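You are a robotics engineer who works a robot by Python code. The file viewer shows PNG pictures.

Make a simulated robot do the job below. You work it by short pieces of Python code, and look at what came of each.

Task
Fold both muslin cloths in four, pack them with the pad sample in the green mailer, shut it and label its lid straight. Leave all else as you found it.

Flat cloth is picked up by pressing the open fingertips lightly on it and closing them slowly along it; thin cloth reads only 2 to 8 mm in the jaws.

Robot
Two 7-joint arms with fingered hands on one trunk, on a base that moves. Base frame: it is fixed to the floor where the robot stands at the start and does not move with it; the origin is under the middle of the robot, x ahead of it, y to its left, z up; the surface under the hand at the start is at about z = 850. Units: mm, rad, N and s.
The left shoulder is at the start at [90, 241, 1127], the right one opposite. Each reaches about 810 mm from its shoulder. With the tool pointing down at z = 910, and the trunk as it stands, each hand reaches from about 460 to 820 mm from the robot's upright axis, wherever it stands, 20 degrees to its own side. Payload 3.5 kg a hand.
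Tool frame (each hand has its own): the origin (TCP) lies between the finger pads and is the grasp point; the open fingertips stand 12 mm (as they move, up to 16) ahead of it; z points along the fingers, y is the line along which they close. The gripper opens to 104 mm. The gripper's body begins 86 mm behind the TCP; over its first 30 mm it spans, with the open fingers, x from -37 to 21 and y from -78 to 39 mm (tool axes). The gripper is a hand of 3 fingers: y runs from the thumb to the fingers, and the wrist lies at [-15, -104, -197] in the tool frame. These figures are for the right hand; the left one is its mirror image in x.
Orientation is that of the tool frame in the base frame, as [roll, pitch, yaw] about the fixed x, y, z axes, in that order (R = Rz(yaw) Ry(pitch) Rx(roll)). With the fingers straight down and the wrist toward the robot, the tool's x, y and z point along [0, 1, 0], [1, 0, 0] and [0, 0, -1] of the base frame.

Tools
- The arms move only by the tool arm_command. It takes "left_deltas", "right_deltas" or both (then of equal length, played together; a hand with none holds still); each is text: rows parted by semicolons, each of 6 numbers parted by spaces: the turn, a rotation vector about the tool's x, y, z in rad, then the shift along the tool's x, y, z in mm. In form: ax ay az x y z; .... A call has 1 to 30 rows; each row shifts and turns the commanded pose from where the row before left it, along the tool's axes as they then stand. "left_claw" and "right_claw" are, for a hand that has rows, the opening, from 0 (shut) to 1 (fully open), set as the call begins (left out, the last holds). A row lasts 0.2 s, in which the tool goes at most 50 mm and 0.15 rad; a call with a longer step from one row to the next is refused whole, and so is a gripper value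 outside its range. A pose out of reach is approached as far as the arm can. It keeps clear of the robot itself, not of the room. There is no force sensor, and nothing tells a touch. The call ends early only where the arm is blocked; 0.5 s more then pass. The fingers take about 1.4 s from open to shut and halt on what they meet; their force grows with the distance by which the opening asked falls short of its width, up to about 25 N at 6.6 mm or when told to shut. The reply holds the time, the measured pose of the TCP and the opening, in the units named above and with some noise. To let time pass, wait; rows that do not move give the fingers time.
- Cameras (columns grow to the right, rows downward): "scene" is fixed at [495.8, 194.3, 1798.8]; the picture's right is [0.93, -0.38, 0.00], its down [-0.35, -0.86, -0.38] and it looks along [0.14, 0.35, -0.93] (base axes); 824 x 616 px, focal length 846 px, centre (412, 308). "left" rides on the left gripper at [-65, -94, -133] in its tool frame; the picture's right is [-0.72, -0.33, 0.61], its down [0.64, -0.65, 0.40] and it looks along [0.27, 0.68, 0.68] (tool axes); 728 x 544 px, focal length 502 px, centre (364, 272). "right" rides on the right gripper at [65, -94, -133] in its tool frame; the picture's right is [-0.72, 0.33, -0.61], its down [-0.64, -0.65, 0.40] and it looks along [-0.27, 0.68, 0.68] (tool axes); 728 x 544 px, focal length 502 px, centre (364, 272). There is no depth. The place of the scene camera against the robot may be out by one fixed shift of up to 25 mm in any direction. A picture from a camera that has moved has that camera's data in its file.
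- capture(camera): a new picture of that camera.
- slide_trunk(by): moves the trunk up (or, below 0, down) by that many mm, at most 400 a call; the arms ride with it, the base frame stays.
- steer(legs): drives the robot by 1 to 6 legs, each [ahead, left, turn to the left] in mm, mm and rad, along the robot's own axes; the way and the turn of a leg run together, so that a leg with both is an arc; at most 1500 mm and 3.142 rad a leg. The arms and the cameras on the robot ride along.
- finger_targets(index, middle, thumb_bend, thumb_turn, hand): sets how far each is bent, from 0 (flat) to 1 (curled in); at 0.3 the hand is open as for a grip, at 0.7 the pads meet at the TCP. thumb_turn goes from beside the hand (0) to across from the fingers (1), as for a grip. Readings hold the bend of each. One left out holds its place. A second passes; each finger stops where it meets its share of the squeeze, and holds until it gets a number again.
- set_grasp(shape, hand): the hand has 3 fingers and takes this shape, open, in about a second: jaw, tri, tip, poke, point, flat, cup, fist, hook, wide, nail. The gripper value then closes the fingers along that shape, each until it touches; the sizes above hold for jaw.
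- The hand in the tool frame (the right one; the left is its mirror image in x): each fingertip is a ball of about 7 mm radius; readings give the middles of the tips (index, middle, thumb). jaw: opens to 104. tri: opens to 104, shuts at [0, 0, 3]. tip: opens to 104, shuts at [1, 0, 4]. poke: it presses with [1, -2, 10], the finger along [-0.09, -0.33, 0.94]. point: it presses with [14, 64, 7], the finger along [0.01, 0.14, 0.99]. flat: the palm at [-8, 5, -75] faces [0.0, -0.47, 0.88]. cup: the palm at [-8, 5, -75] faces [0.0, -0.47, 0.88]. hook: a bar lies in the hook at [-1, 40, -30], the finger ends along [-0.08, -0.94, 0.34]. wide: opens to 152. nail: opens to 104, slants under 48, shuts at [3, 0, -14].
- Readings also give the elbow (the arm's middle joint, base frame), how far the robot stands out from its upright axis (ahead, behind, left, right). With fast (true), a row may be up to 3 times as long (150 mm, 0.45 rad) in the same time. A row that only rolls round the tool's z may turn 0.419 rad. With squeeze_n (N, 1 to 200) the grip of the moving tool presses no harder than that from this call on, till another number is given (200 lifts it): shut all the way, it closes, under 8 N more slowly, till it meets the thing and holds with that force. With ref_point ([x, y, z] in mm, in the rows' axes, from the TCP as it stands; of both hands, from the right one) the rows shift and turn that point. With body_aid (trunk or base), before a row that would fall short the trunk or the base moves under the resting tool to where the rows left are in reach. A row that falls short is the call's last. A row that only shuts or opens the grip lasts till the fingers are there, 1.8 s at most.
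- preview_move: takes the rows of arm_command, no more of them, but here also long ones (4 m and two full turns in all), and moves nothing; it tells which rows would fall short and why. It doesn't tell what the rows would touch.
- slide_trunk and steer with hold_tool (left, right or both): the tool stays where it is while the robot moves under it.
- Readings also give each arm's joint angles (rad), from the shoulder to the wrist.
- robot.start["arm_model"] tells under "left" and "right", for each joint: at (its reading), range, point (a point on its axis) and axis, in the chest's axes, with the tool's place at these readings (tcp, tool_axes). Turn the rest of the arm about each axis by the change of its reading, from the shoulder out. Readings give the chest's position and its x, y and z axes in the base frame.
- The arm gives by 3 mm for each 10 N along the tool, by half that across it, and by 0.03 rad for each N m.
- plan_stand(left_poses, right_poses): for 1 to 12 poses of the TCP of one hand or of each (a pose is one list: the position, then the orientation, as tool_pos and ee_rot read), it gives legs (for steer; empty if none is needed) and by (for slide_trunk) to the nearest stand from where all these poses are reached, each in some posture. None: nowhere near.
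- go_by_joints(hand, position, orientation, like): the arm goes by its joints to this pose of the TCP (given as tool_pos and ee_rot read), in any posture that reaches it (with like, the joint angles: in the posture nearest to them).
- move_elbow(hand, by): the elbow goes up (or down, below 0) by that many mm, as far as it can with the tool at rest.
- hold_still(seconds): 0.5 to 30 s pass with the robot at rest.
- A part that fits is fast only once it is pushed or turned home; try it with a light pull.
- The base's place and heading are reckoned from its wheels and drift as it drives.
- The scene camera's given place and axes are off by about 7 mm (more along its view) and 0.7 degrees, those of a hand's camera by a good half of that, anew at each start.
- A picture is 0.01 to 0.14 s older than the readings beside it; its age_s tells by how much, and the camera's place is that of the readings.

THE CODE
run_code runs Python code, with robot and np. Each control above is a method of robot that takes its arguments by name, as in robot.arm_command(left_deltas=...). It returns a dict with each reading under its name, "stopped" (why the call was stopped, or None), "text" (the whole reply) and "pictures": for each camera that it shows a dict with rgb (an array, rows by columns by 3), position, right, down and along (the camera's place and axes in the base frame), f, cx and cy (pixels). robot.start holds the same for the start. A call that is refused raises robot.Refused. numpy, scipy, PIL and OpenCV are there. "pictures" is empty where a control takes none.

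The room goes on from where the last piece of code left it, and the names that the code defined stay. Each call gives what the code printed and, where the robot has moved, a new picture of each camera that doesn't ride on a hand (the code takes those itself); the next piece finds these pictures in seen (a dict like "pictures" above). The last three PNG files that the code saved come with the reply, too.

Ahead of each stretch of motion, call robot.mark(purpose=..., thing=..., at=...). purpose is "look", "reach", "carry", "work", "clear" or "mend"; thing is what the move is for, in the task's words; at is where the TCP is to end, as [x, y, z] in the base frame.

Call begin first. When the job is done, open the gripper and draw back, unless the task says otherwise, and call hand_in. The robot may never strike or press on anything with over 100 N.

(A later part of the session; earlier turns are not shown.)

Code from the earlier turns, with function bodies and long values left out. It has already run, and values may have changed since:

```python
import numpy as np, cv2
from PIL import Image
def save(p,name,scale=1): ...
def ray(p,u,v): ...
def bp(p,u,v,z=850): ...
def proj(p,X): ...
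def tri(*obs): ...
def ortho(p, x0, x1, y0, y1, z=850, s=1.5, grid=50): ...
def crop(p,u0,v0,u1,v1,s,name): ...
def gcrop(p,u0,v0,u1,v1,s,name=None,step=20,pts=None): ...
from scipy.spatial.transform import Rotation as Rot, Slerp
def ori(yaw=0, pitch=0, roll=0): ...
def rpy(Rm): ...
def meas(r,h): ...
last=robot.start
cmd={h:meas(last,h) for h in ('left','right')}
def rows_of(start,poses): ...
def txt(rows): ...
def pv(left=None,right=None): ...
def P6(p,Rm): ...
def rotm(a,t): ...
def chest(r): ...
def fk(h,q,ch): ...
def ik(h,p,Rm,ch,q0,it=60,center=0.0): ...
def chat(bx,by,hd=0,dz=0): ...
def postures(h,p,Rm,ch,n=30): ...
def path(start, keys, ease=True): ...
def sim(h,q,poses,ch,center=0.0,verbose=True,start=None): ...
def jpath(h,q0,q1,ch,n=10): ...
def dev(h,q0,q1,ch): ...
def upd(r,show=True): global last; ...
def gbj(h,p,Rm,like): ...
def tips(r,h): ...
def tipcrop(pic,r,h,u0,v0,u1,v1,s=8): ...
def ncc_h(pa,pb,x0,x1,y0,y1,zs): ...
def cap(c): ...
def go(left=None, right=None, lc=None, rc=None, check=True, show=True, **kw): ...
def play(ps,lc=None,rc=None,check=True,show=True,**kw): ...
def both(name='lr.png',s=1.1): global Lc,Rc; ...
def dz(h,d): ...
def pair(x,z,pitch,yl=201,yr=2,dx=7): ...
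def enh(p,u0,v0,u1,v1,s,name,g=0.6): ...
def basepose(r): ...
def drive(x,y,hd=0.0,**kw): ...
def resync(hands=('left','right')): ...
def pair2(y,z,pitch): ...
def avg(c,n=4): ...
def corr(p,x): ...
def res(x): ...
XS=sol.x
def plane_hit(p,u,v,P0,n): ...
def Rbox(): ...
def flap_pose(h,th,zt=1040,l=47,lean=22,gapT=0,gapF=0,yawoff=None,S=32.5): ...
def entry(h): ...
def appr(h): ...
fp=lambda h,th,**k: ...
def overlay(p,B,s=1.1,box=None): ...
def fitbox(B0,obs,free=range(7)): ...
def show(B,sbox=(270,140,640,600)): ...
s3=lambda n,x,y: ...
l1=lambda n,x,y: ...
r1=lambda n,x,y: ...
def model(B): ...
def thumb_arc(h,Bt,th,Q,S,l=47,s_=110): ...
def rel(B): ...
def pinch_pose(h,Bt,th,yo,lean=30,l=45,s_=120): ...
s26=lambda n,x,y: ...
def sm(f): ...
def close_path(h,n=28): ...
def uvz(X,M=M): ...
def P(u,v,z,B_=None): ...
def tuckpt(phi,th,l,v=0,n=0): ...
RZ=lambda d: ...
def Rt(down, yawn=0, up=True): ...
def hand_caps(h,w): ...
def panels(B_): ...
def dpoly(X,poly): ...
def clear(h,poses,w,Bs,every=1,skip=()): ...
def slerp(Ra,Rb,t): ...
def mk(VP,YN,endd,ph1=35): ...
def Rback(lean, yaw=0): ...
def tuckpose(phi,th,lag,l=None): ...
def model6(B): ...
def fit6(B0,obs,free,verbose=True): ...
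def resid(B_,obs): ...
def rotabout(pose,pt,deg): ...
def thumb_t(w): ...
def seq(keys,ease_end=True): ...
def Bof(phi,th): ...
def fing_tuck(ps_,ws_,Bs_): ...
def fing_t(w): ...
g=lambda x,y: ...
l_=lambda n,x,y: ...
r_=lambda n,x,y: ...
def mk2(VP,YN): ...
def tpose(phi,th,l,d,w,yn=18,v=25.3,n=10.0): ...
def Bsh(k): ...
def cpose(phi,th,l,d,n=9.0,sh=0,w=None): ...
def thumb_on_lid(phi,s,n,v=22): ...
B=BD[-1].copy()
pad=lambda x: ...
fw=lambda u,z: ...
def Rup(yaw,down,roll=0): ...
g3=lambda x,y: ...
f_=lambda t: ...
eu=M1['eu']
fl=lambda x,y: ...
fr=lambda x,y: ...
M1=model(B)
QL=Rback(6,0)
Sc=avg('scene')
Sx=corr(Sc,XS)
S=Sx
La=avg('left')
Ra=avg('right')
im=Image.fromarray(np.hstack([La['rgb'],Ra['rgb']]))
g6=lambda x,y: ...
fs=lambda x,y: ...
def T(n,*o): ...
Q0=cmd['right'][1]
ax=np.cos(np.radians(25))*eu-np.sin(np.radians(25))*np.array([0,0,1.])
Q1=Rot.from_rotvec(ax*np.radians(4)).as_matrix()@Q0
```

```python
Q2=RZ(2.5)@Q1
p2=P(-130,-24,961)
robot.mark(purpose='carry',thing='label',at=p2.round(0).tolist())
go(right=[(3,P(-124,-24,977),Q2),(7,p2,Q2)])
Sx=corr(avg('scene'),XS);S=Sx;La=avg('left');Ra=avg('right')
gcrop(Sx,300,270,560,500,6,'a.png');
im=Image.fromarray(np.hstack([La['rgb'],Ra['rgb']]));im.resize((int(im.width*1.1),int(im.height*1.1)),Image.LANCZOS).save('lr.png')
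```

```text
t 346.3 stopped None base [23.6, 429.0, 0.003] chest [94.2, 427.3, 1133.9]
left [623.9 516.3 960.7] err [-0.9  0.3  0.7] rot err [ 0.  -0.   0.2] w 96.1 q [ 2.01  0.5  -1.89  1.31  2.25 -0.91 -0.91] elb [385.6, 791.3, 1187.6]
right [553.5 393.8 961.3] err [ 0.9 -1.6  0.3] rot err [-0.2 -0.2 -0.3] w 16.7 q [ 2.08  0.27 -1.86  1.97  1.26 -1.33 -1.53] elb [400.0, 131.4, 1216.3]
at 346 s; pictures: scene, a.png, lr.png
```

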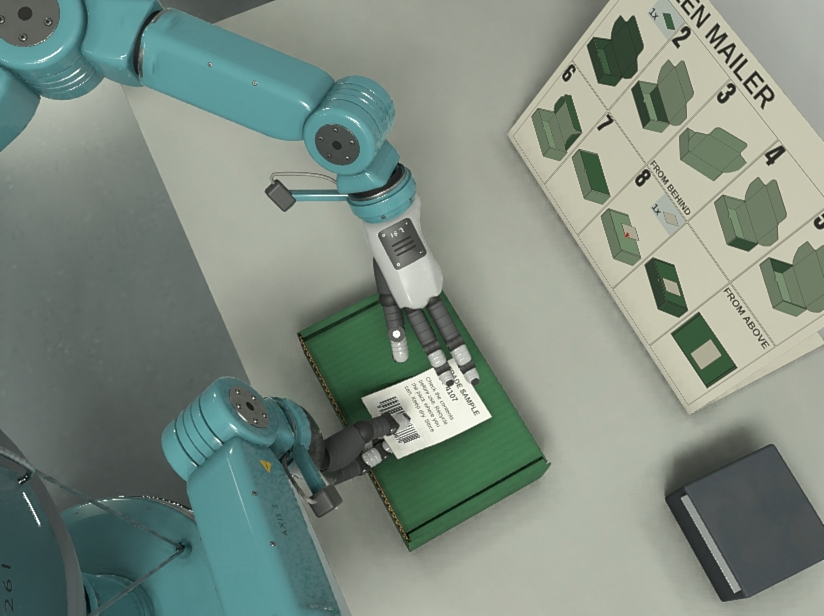

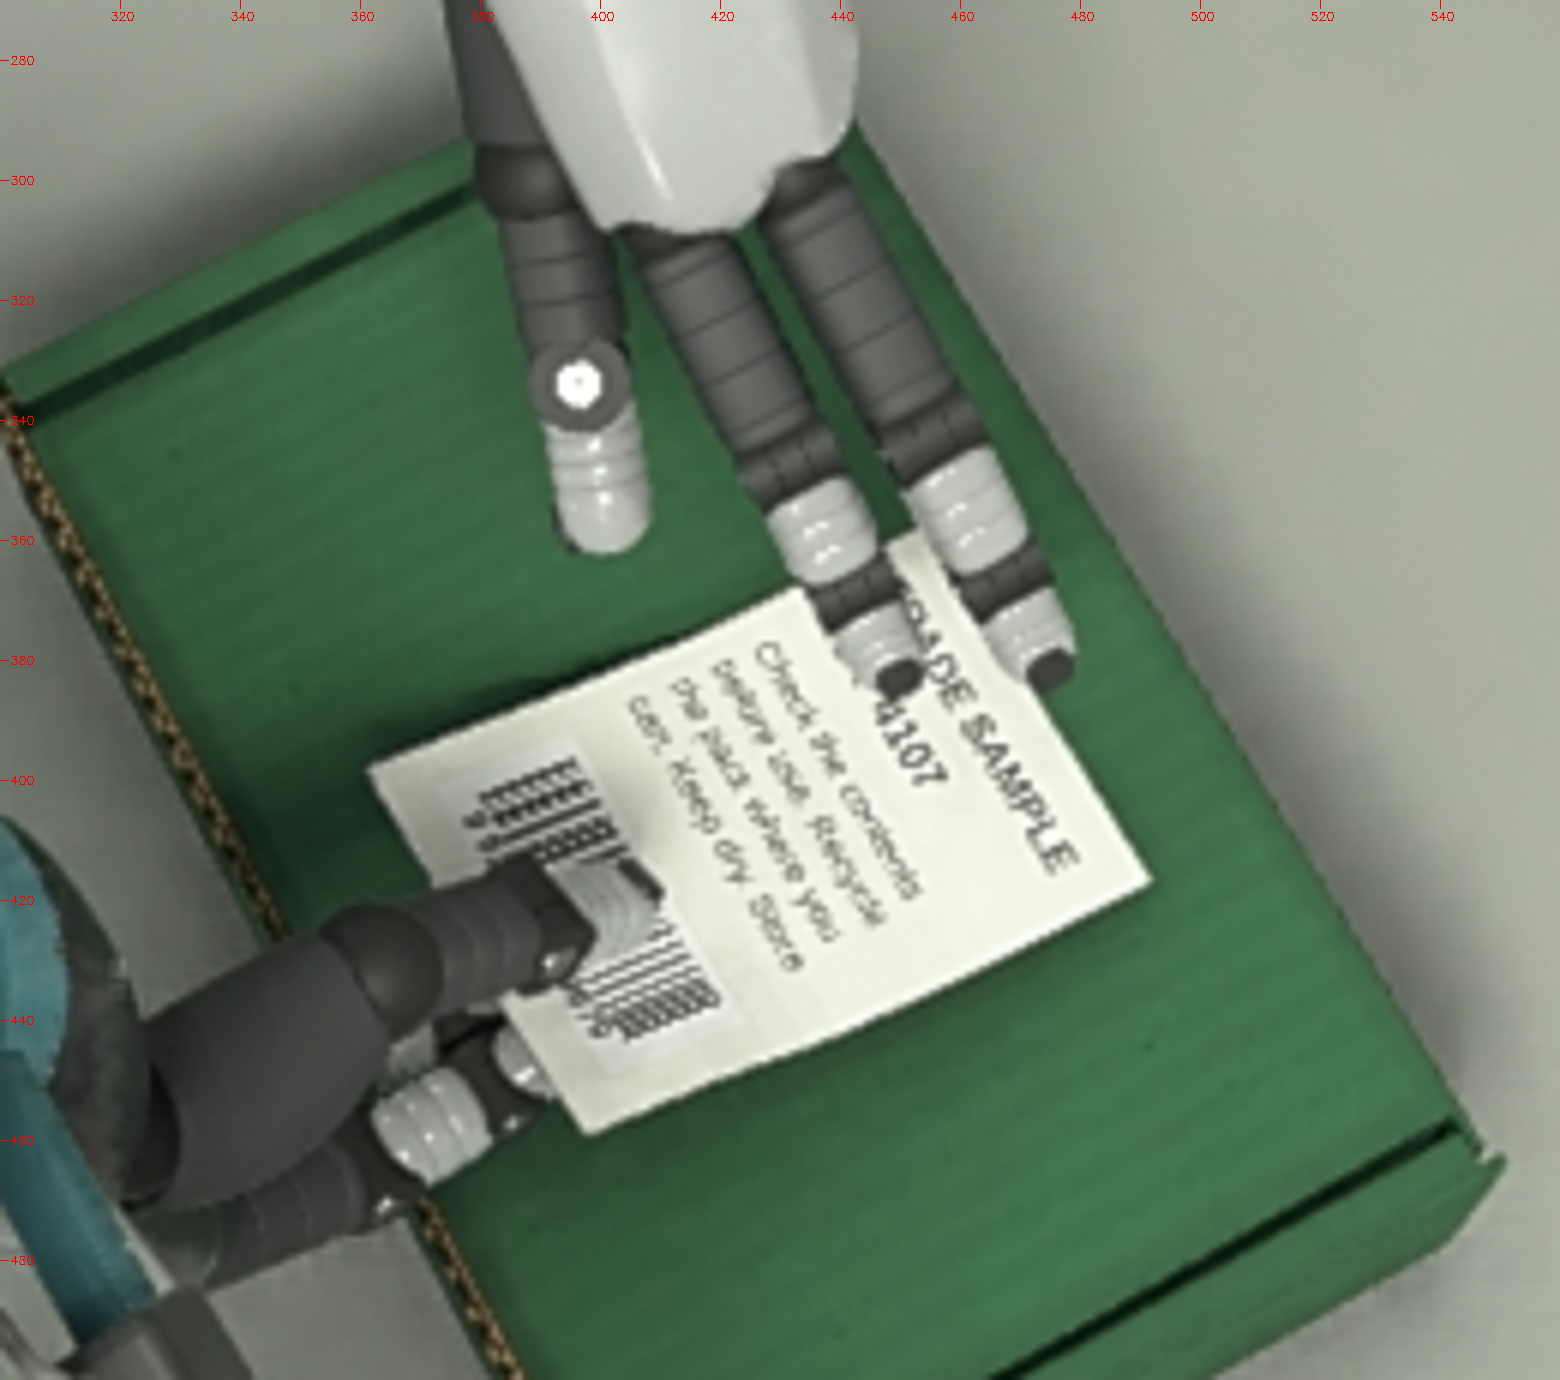

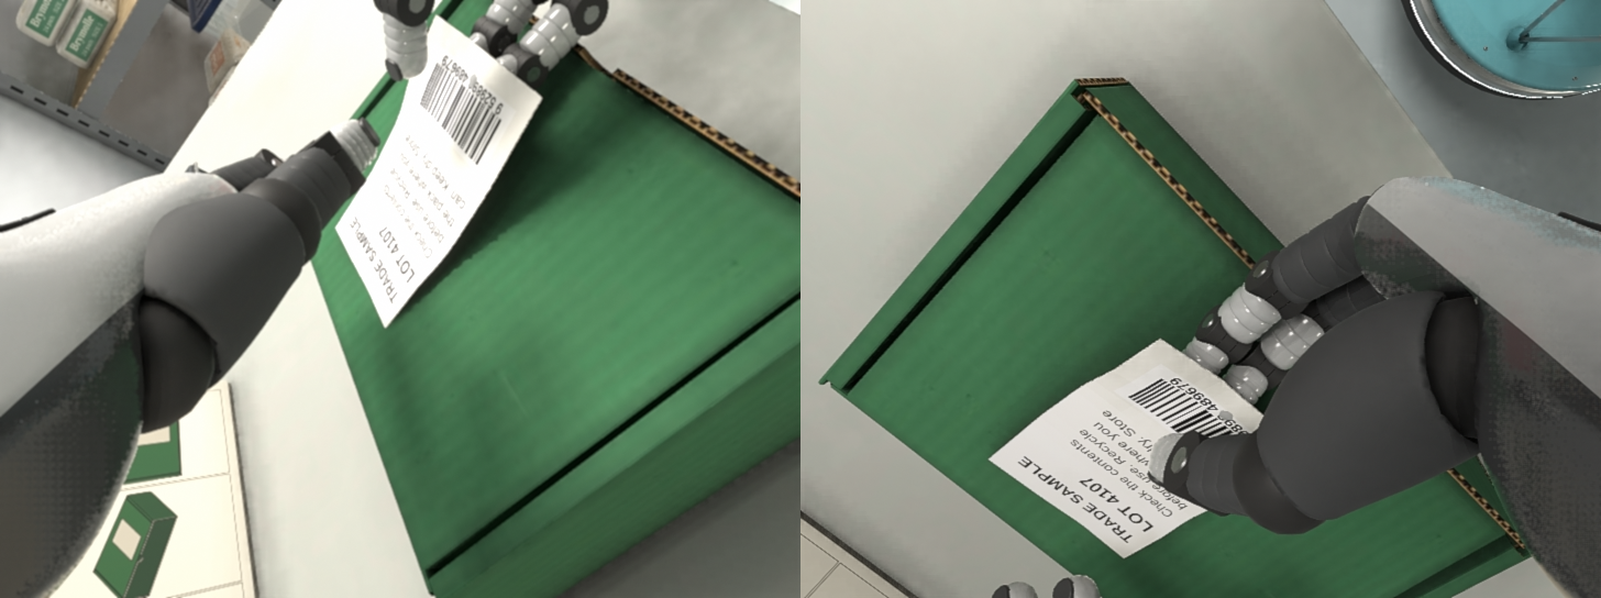

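```python
BR=T('BR',fs(1153,880),fr(988,460),fl(335,229))
BL=T('BL',fl(385,327),fr(1122,558))
FR=T('FR',fs(590,1136),fr(1161,339),fl(437,15))
FL=T('FL',fs(366,768),fl(542,98))
T('BR s-l',fs(1153,880),fl(335,229));T('FR s-l',fs(590,1136),fl(437,15))
z=925
print('scene',[uvz(bp(*fs(*q),z=z),M1) for q in ((1153,880),(1030,687),(905,538),(800,587),(900,1005))])
print('left',[uvz(bp(*fl(*q),z=z),M1) for q in ((335,229),(385,327))])
print('right',[uvz(bp(*fr(*q),z=z),M1) for q in ((988,460),(1122,558))],'hinge',[uvz(bp(*fr(*q),z=926),M1) for q in ((845,394),(1085,575))])
print(last['left_fingertips'],last['left_bend'],[uvz(t,M1) for t in tips(last,'left')])
print([uvz(t,M1) for t in tips(last,'right')])
```

```text
BR [-26.8 -55.1 928.7] [2.2 3.  1.3]
BL [-29.4  21.  926.4] [1.1 1.1]
FR [-137.3  -53.2  961.4] [2.9 3.6 1.3]
FL [-138.7   20.4  950.2] [0.3 0.3]
BR s-l [-25.8 -57.  928.9] [0.1 0.1]
FR s-l [-136.4  -55.9  960.8] [0. 0.]
scene [array([-25.1, -56.3, 925. ]), array([-26.2, -15.6, 925. ]), array([-31.9,  19.3, 925. ]), array([-53. ,  20.3, 925. ]), array([-75. , -54.5, 925. ])]
left [array([-23.3, -63. , 925. ]), array([-27.3,  18.6, 925. ])]
right [array([-25.4, -52.1, 925. ]), array([-29.5,  21.6, 925. ])] hinge [array([  -6.5, -112.2,  926. ]), array([ -9.1,  17.2, 926. ])]
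[[-11.7, 95.7, -24.3], [10.8, 105.8, -20.4], [-41.3, 56.0, -47.2]] [0.0, 0.0, 0.32, 0.0] [array([-59.7,  -7.4, 983.6]), array([-36.8, -17.4, 982.1]), array([ -91.7,   32.2, 1003.3])]
[array([-130.8,  -32.3,  946.4]), array([-132. ,  -15.7,  944.9]), array([-120. ,  -24.2,  974.6])]
at 346 s; pictures: none, as the robot has not moved
```

```python
pl=P(-47,86,905)
robot.mark(purpose='work',thing='label',at=pl.round(0).tolist())
go(left=[(5,P(-47,86,918),QL),(10,pl,QL),(12,pl,QL)])
print(last['left_fingertips'],last['left_bend'],[uvz(t,M1) for t in tips(last,'left')])
def look(sc=(300,270,560,500)):
    global Sx,S,La,Ra
    Sx=corr(avg('scene'),XS);S=Sx;La=avg('left');Ra=avg('right')
    gcrop(Sx,*sc,6,'a.png');
    im=Image.fromarray(np.hstack([La['rgb'],Ra['rgb']]));im.resize((int(im.width*1.1),int(im.height*1.1)),Image.LANCZOS).save('lr.png')
look()
```

```text
t 349.2 stopped None base [23.6, 429.0, 0.003] chest [93.8, 428.6, 1133.9]
left [623.3 514.2 909.2] err [0.3 0.4 4.2] rot err [-1.1 -0.4  0.3] w 0.1 q [ 1.9   0.51 -1.88  1.32  2.2  -0.82 -0.94] elb [391.2, 791.3, 1158.6]
right [553.3 393.7 961.3] err [ 0.7 -1.7  0.3] rot err [-0.2 -0.2 -0.3] w 16.6 q [ 2.08  0.27 -1.86  1.97  1.26 -1.33 -1.53] elb [401.5, 136.4, 1211.7]
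[[-11.6, 95.8, -24.1], [10.6, 107.8, -21.3], [-41.3, 56.0, -47.2]] [0.0, 0.0, 0.32, 0.0] [array([-60.4,  -9. , 933.8]), array([-38. , -20.9, 933.7]), array([-92.7,  31. , 952.7])]
at 349 s; pictures: scene, a.png, lr.png
```

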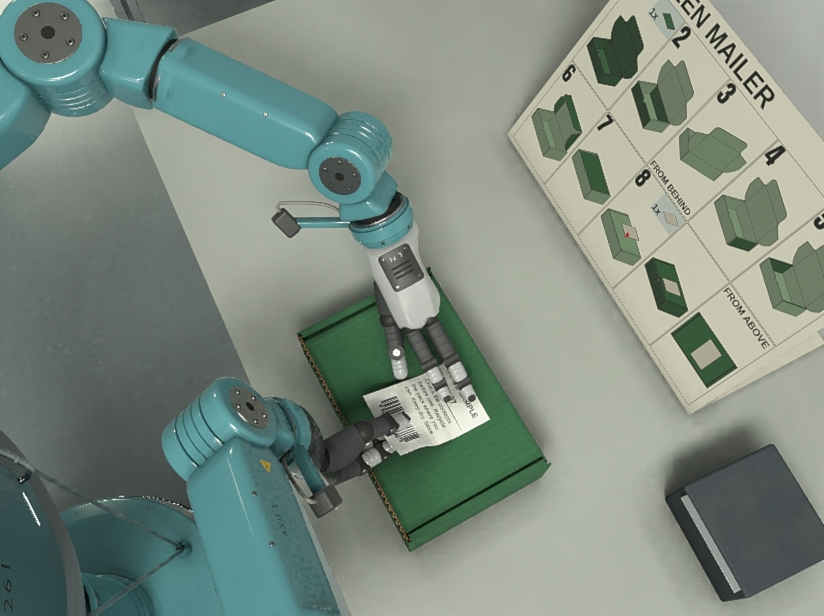

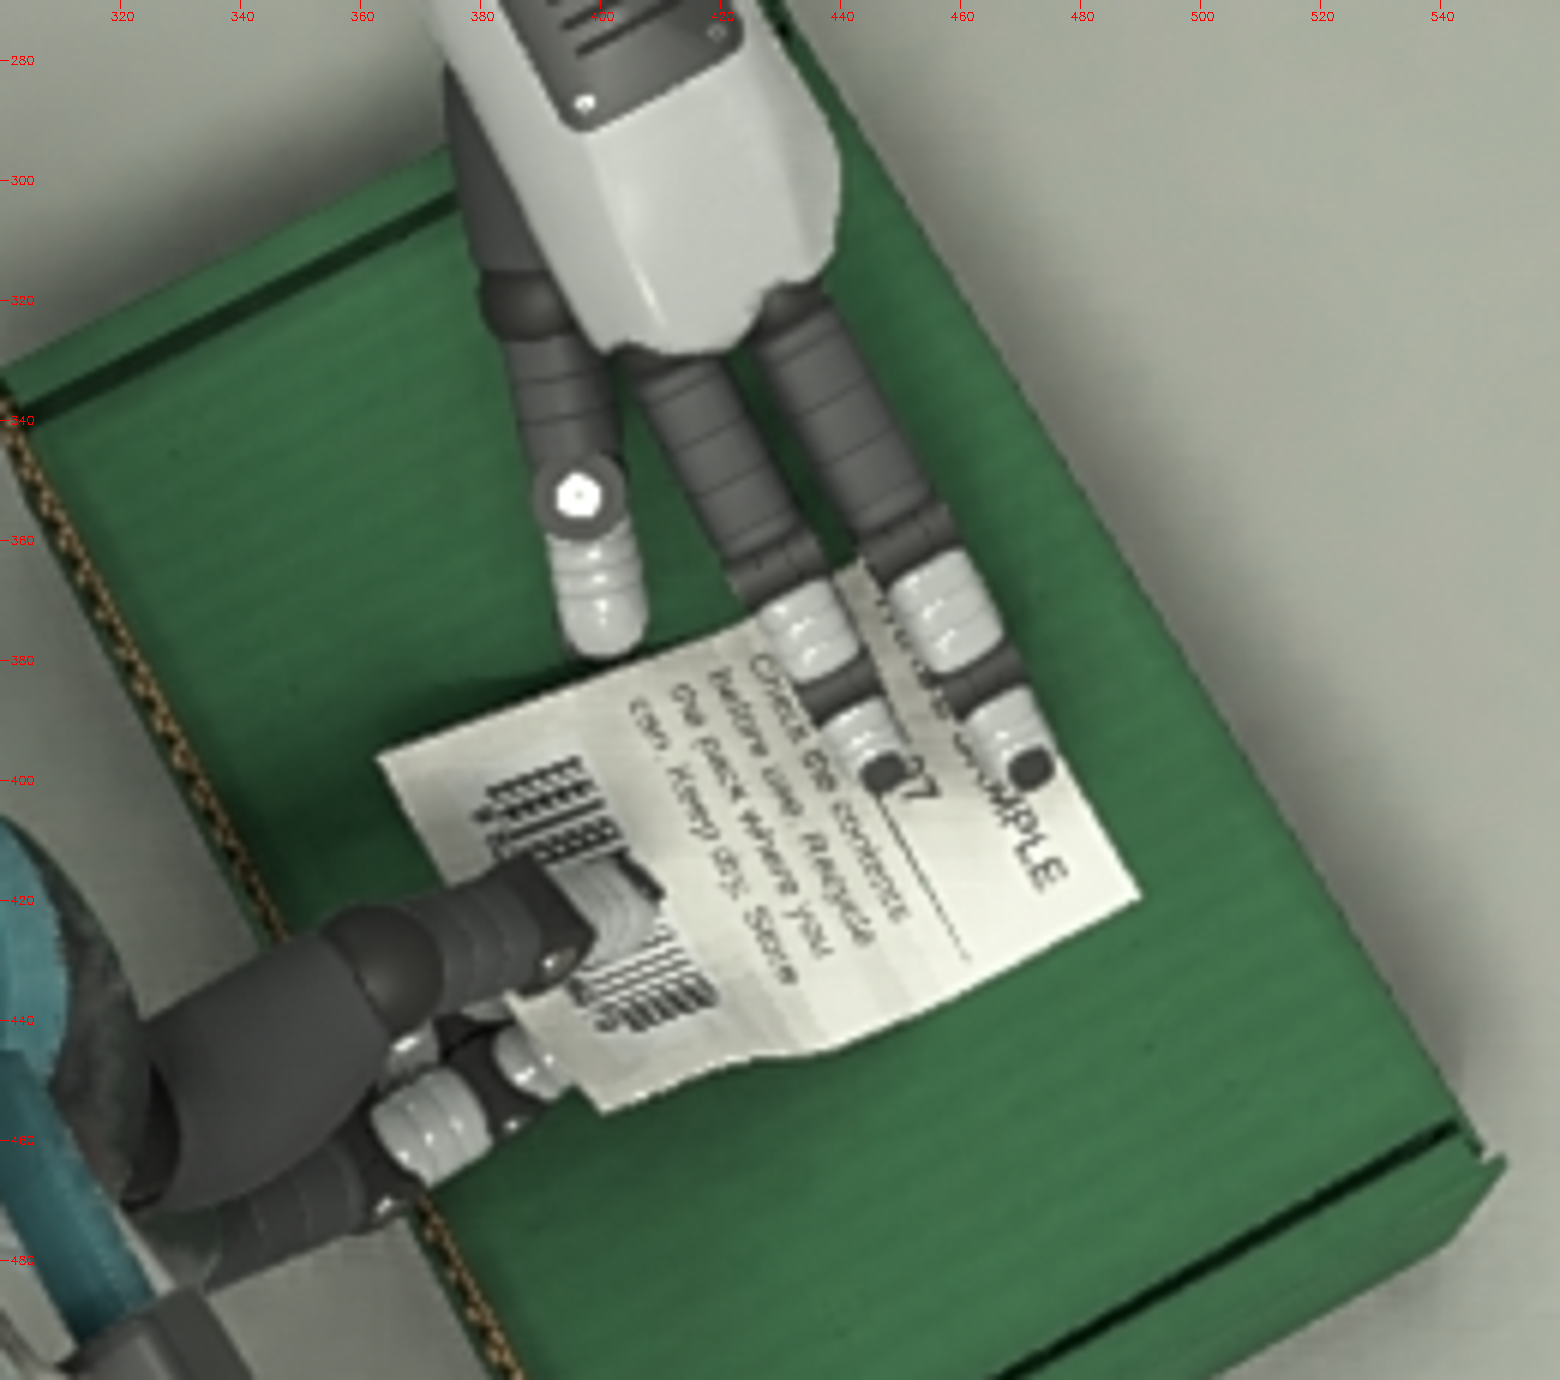

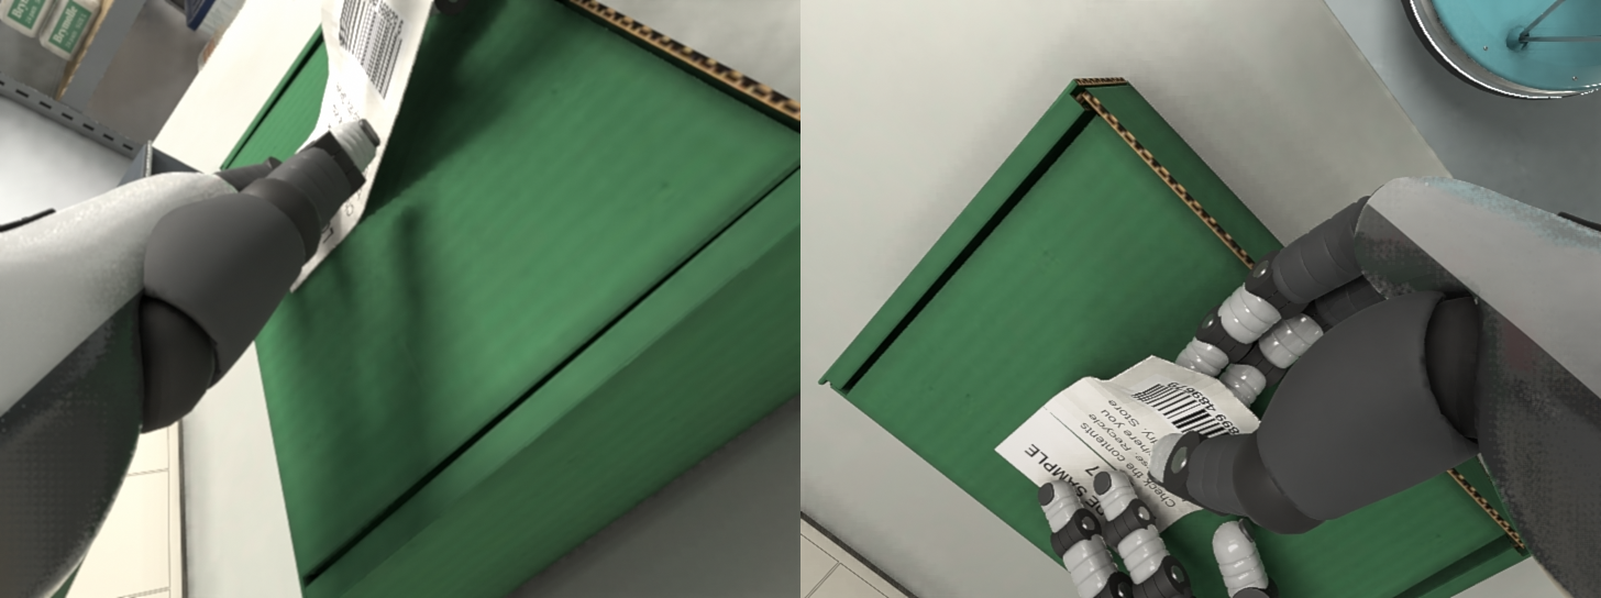

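```python
z=925
print('scene',[uvz(bp(*fs(*q),z=z),M1) for q in ((1141,898),(1058,770),(980,981),(850,1042),(855,562),(750,620),(700,637))])
print('line',[uvz(bp(*fs(*q),z=z),M1) for q in ((875,797),(970,960))])
print('right',[uvz(bp(*fr(*q),z=z),M1) for q in ((993,450),(1040,488),(1050,398),(1058,408),(1110,450))])
print('left',[uvz(bp(*fl(*q),z=z),M1) for q in ((293,293),(345,238))])
T('FR',fs(604,1114),fr(1151,356))
print('FL z950',uvz(bp(*fs(377,759),z=952),M1))
print([uvz(t,M1) for t in tips(last,'right')])
```

```text
scene [array([-28.6, -58.1, 925. ]), array([-29.6, -31.2, 925. ]), array([-60.7, -57.4, 925. ]), array([-85.8, -56. , 925. ]), array([-42.1,  19.7, 925. ]), array([-63.9,  19.1, 925. ]), array([-73.3,  20.6, 925. ])]
line [array([-60.4, -20. , 925. ]), array([-60.3, -53.4, 925. ])]
right [array([-31.4, -54. , 925. ]), array([-31.4, -28.2, 925. ]), array([-69.9, -53.9, 925. ]), array([-68.8, -48.8, 925. ]), array([-69.7, -21.5, 925. ])]
left [array([-29.1,  19. , 925. ]), array([-61. ,  21.5, 925. ])]
FR [-132.8  -50.9  960.8] [2.7 2.7]
FL z950 [-136.7   20.5  952. ]
[array([-131. ,  -32.4,  946.4]), array([-133. ,  -15.5,  943.9]), array([-120.2,  -24.3,  974.6])]
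at 349 s; pictures: none, as the robot has not moved
```

```python
p3=P(-148,-24,961)
clear('right',path(cmd['right'],[(6,p3,Q2)]),17,B,every=2)
robot.mark(purpose='clear',thing='label',at=p3.round(0).tolist())
go(right=[(6,p3,Q2),(8,p3,Q2)])
look()
```

```text
0 [-131.9  -24.   961. ] [(6, 'front', 'mid'), (10, 'lid', 'mid'), (10, 'tuck', 'mid')]
2 [-139.2  -24.   961. ] [(7, 'front', 'mid'), (11, 'lid', 'mid'), (11, 'tuck', 'mid')]
4 [-146.4  -24.   961. ] [(8, 'front', 'mid'), (13, 'lid', 'mid'), (13, 'tuck', 'mid')]
5 [-148.  -24.  961.] [(8, 'front', 'mid'), (13, 'lid', 'mid'), (13, 'tuck', 'mid')]
t 351.1 stopped None base [23.6, 429.0, 0.003] chest [93.8, 428.5, 1133.9]
left [622.9 512.7 909.2] err [-0.1 -1.1  4.2] rot err [-1.1 -0.4  0.2] w 0.1 q [ 1.9   0.51 -1.88  1.32  2.2  -0.82 -0.94] elb [389.1, 792.3, 1153.8]
right [535.1 391.5 963.2] err [ 0.4 -1.9  2.2] rot err [-0.2 -0.2 -0.3] w 16.6 q [ 2.09  0.28 -1.86  2.04  1.26 -1.35 -1.48] elb [399.9, 129.3, 1217.4]
at 351 s; pictures: scene, a.png, lr.png
```

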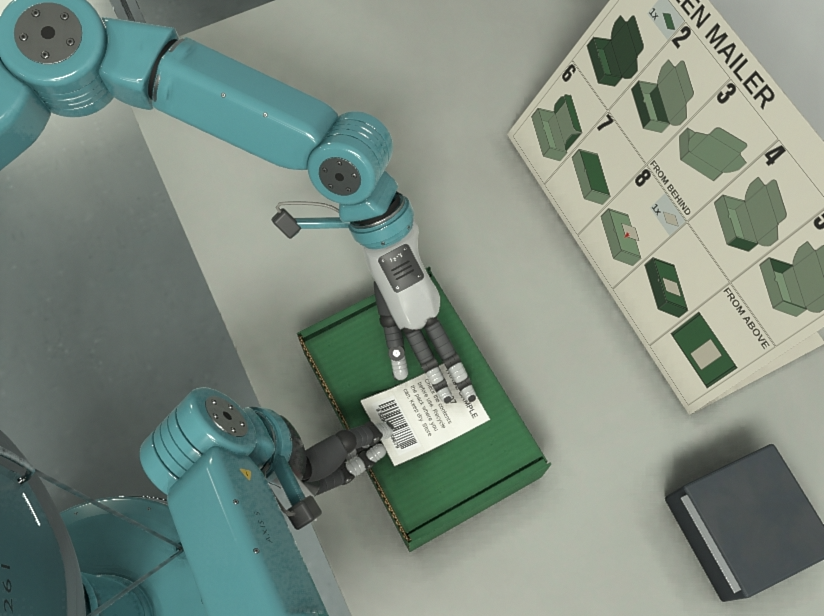

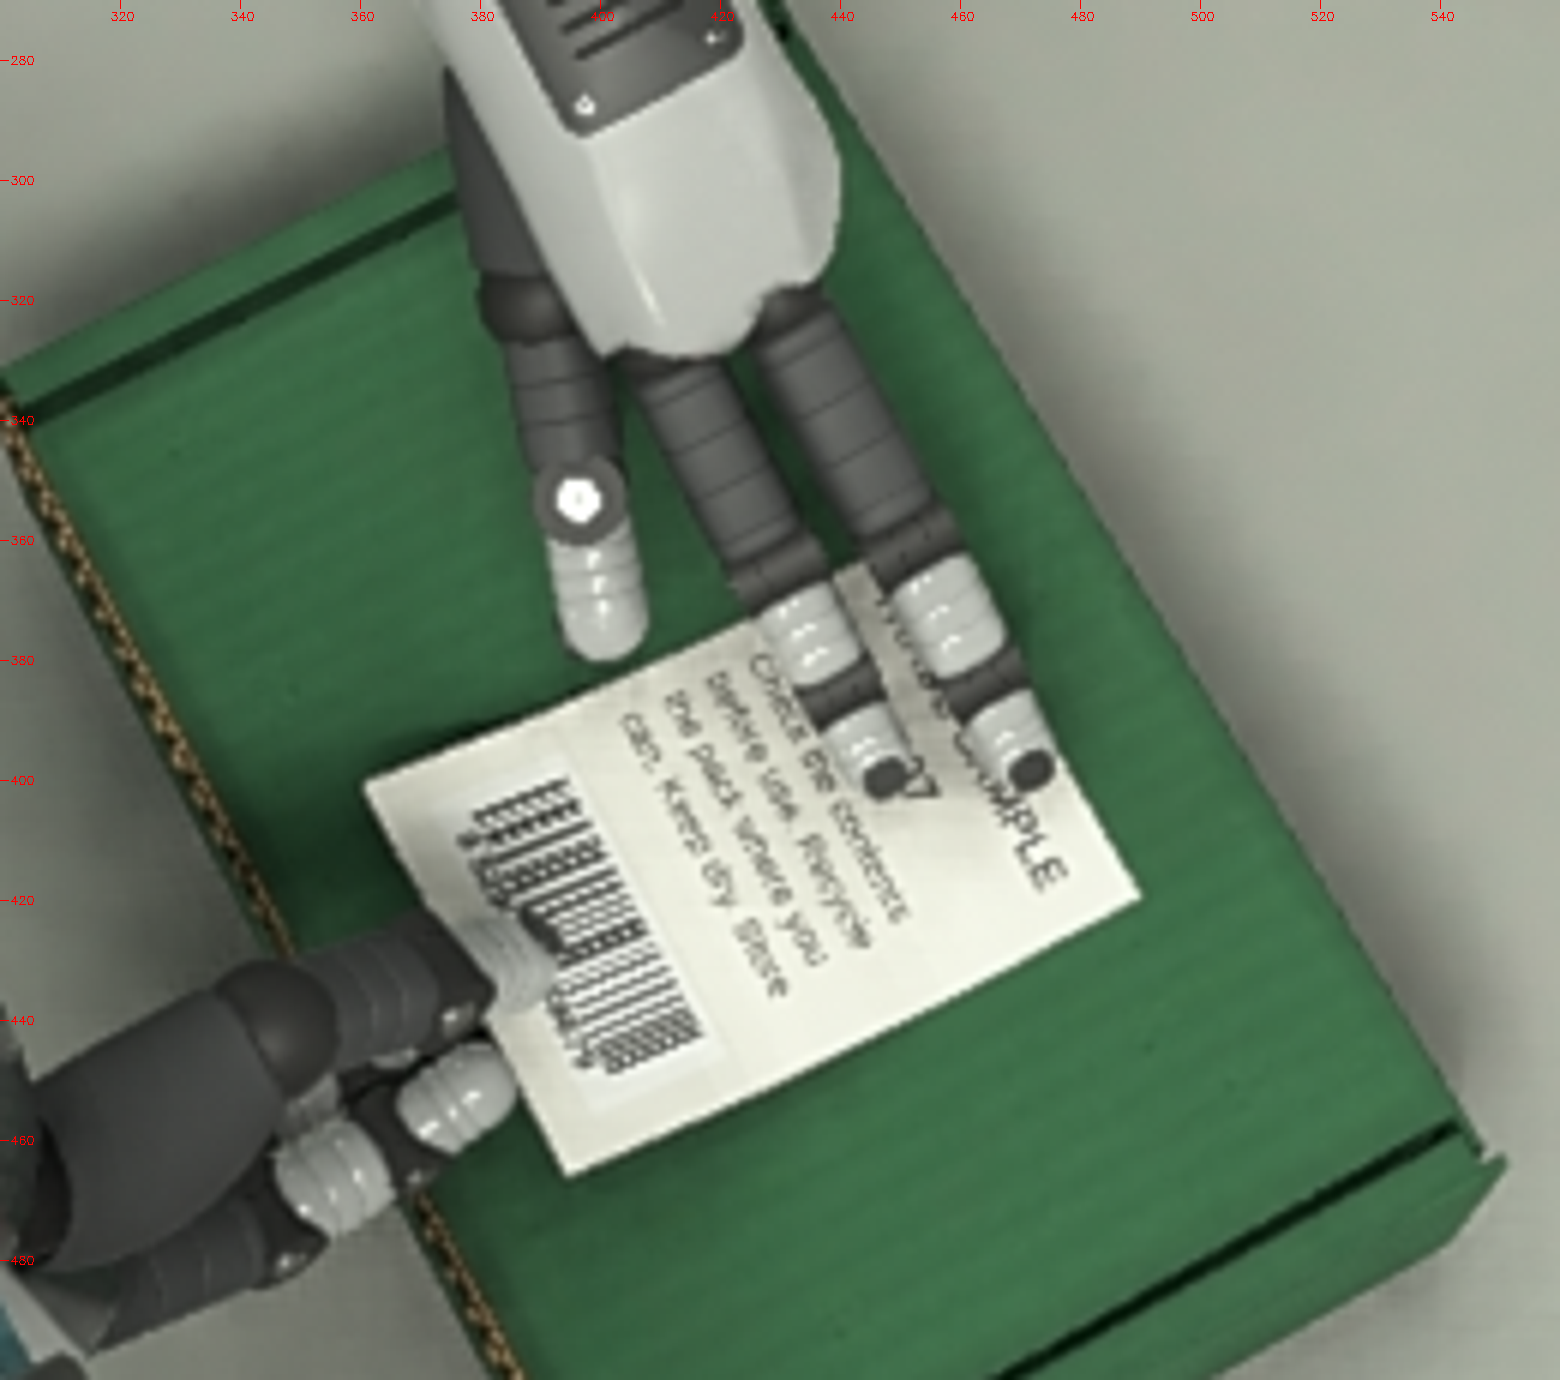

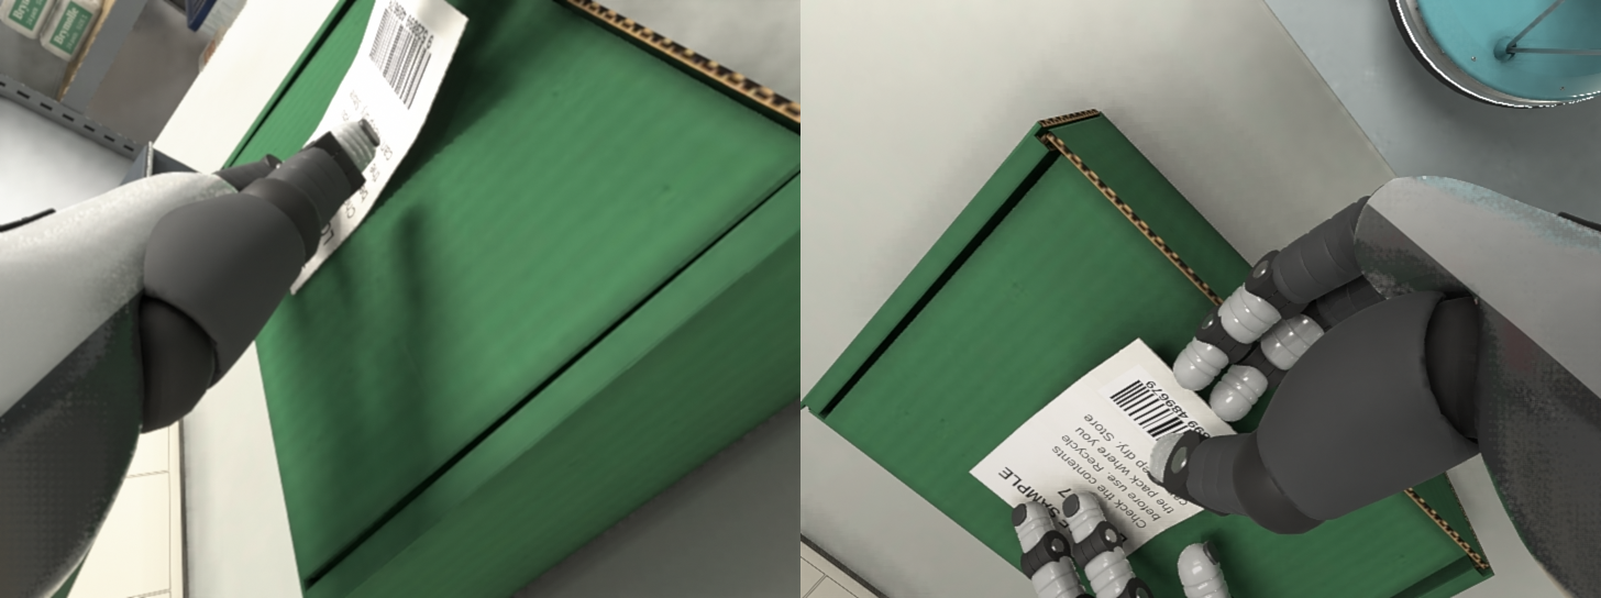

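```python
T('FR',fs(569,1177),fr(1138,339));T('FL',fs(363,786),fl(467,19))
print([uvz(t,M1) for t in tips(last,'right')])
```

```text
FR [-140.5  -51.9  937. ] [3.7 3.7]
FL [-139.4   20.1  942.1] [0.7 0.7]
[array([-149.3,  -32.6,  948.3]), array([-151.4,  -15.7,  945.8]), array([-138.5,  -24.5,  976.5])]
at 351 s; pictures: none, as the robot has not moved
```

```python
Q3=Rup(6.3,60)
print(np.degrees(Rot.from_matrix(Q3@Q2.T).as_rotvec()).round(1))
keys=[(2,P(-154,-24,968),slerp(Q2,Q3,.15)),(5,P(-140,-23,977),slerp(Q2,Q3,.55)),(9,P(-102,-21.5,966),Q3),(12,P(-91,-21.5,947),Q3),(16,P(-91,-21.5,937.5),Q3)]
ps=path(cmd['right'],keys)
clear('right',ps,[max(0,17-4*i) for i in range(len(ps))],B,every=2)
r=pv(right=ps+[(P(-134,-21.5,936),Q3),(P(-134,-45,936),Q3),(P(-134,5,936),Q3),(P(-30,5,938),Q3),(P(-30,-45,938),Q3)])
```

```text
[-0.9 35.6 -2.8]
0 [-151.2  -24.   964. ] [(12, 'front', 'mid'), (17, 'lid', 'mid'), (17, 'tuck', 'mid')]
2 [-151.7  -23.8  971.8] [(25, 'front', 'mid'), (29, 'lid', 'mid'), (30, 'tuck', 'mid')]
4 [-140.  -23.  977.] [(36, 'front', 'mid'), (38, 'lid', 'mid'), (40, 'tuck', 'mid')]
6 [-120.5  -22.1  973.5] [(35, 'lid', 'mid'), (41, 'front', 'mid'), (44, 'tuck', 'mid')]
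8 [-102.   -21.5  966. ] [(28, 'lid', 'idx'), (45, 'front', 'idx'), (47, 'tuck', 'idx')]
10 [-92.7 -21.5 952.6] [(14, 'lid', 'idx'), (38, 'front', 'idx'), (40, 'tuck', 'mid')]
12 [-91.  -21.5 943.6] [(5, 'lid', 'idx'), (31, 'front', 'idx'), (33, 'tuck', 'mid')]
14 [-91.  -21.5 938.6] [(0, 'lid', 'idx'), (27, 'front', 'idx'), (28, 'tuck', 'mid')]
15 [-91.  -21.5 937.5] [(-1, 'lid', 'idx'), (26, 'front', 'idx'), (27, 'tuck', 'idx')]
right hand would fall short: row 20 (row 20: the arm is stretched; short by 5.0 mm and 0.0 rad; another posture of the arm reaches the last pose; with body_aid the robot looks for a place from which the rows are in reach)
right fingertips at the last pose, as now bent (base frame): [[644.0, 377.0, 929.0], [642.0, 394.0, 929.0], [670.0, 386.0, 946.0]]
at 351 s; pictures: scene
```

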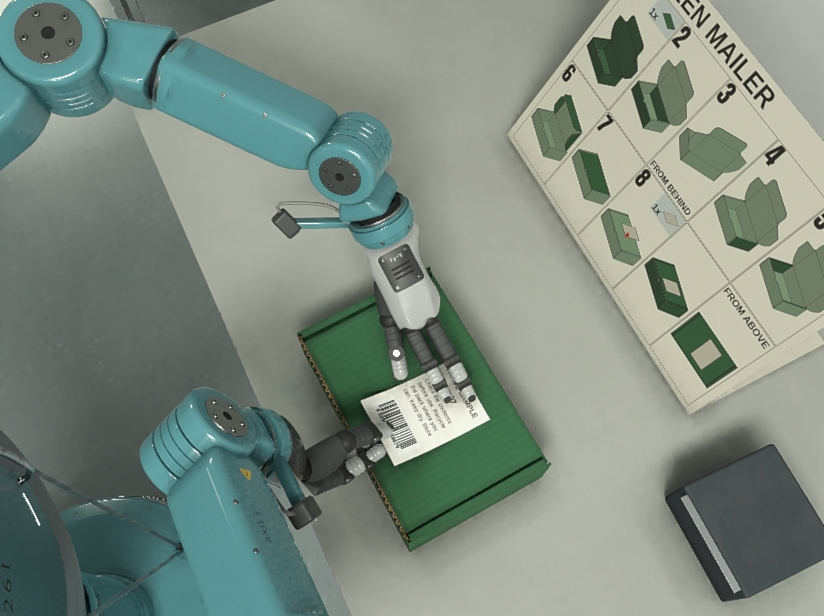

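```python
robot.mark(purpose='work',thing='label',at=P(-91,-21.5,937.5).round(0).tolist())
play({'right':ps},rc=0,squeeze_n=20)
print([uvz(t,M1) for t in tips(last,'right')],last['right_fingertips'])
look()
```

```text
t 354.8 stopped None base [23.6, 429.0, 0.003] chest [92.2, 428.1, 1135.0]
left [623.  512.3 909.7] err [-0.  -1.5  4.7] rot err [-1.2 -0.5  0.2] w 0.1 q [ 1.89  0.51 -1.88  1.32  2.2  -0.81 -0.94] elb [389.0, 789.3, 1156.9]
right [591.7 401.1 940.1] err [ 0.6 -1.   2.6] rot err [-0.1 -0.2  0. ] w 0.0 q [ 1.91  0.08 -1.71  1.13  1.85 -1.59 -2.23] elb [412.9, 189.0, 1169.2]
[array([-92. , -28.8, 935.1]), array([-89.9, -11. , 937.2]), array([-89. , -20.6, 940. ])] [[6.2, 3.8, 3.6], [-11.6, 0.9, 2.8], [-2.0, -1.3, 0.9]]
at 355 s; pictures: scene, a.png, lr.png
```

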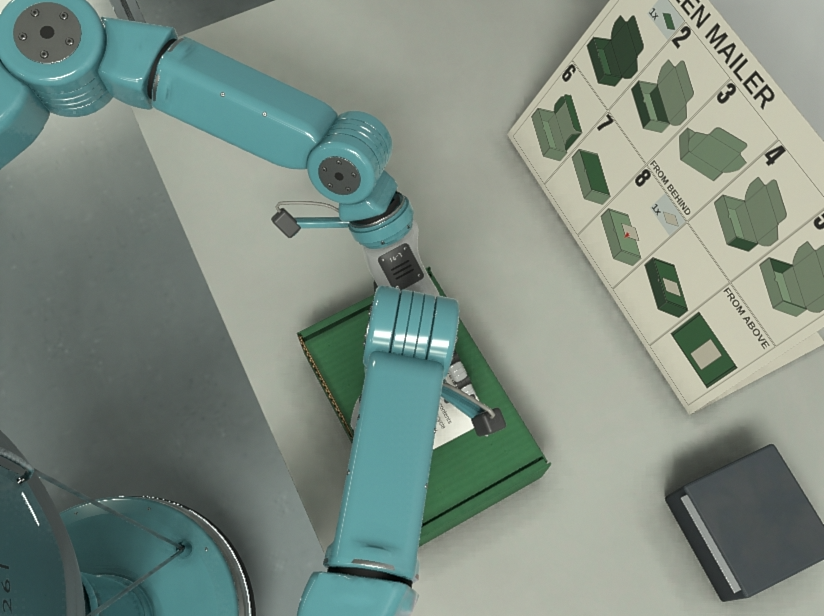

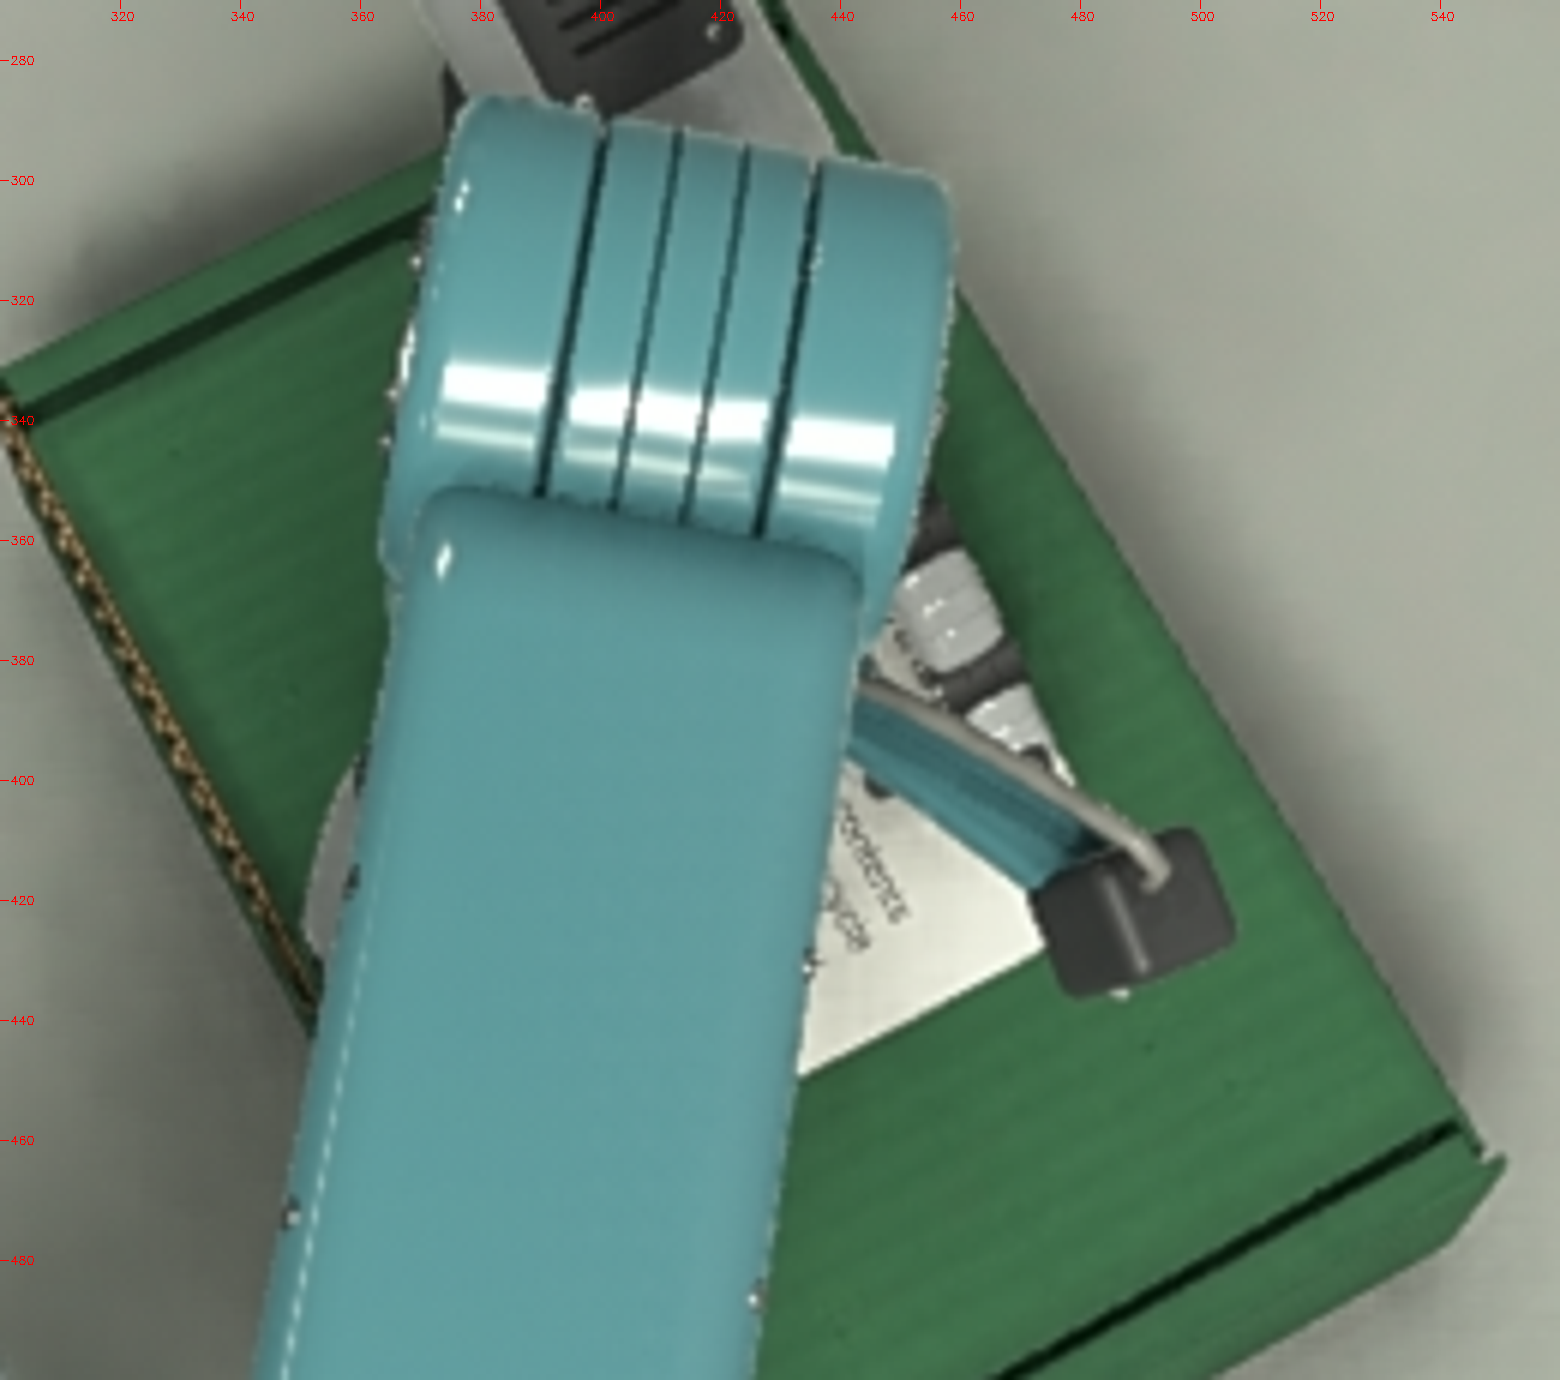

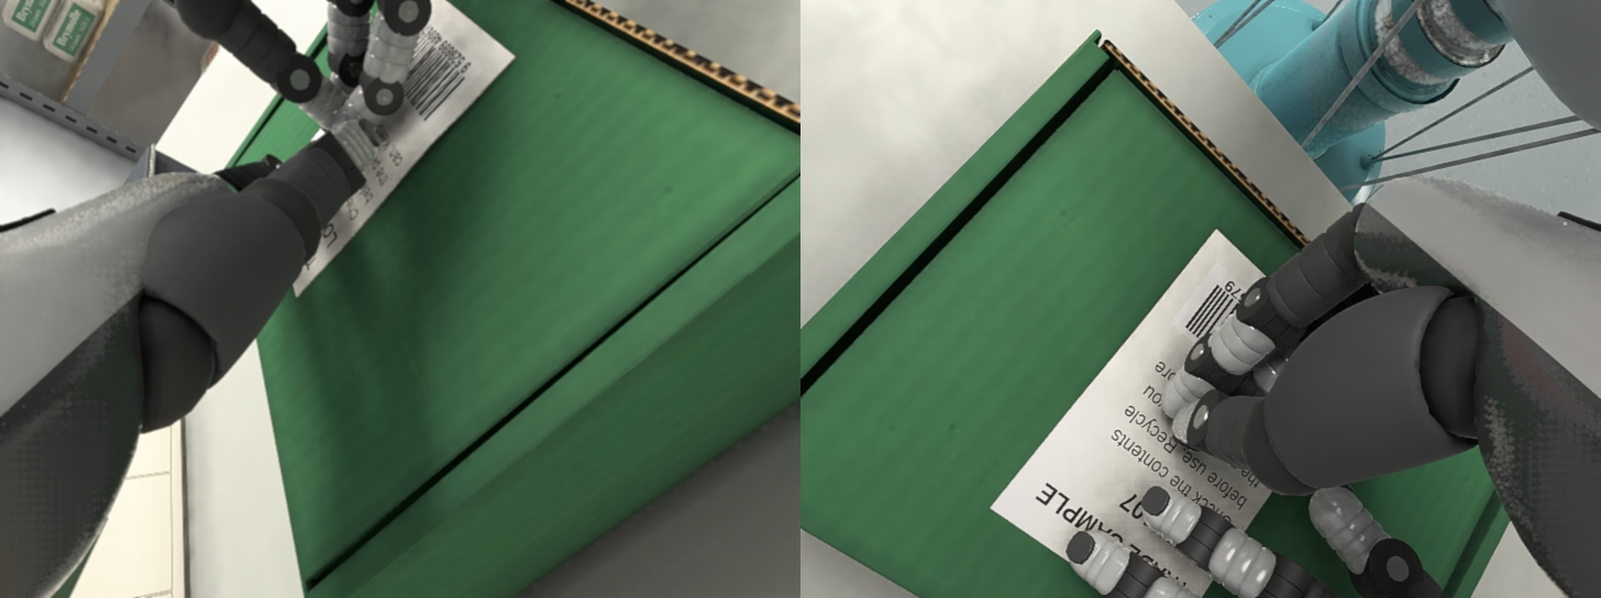

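```python
robot.mark(purpose='work',thing='label',at=P(-134,-21.5,932.5).round(0).tolist())
go(right=[(2,P(-92,-21.5,933.5),Q3),(9,P(-134,-21.5,932.5),Q3)])
print([uvz(t,M1) for t in tips(last,'right')],last['right_fingertips'])
look()
```

```text
t 356.9 stopped None base [23.6, 429.0, 0.003] chest [91.7, 428.7, 1137.4]
left [622.9 512.2 909.5] err [-0.1 -1.6  4.5] rot err [-1.2 -0.5  0.3] w 0.1 q [ 1.88  0.5  -1.88  1.31  2.2  -0.81 -0.94] elb [388.2, 790.2, 1157.3]
right [550.  395.6 936.1] err [ 1.6 -1.8  3.6] rot err [-0.1 -0.4 -0. ] w 0.0 q [ 1.92  0.18 -1.71  1.4   1.85 -1.54 -2.06] elb [410.7, 161.2, 1177.2]
[array([-133. ,  -29.8,  932.1]), array([-131.9,  -11.9,  933.2]), array([-129.5,  -21.3,  935.2])] [[6.3, 2.4, 3.3], [-11.6, 0.9, 2.8], [-2.2, -2.2, 2.3]]
at 361 s; pictures: scene, a.png, lr.png
```

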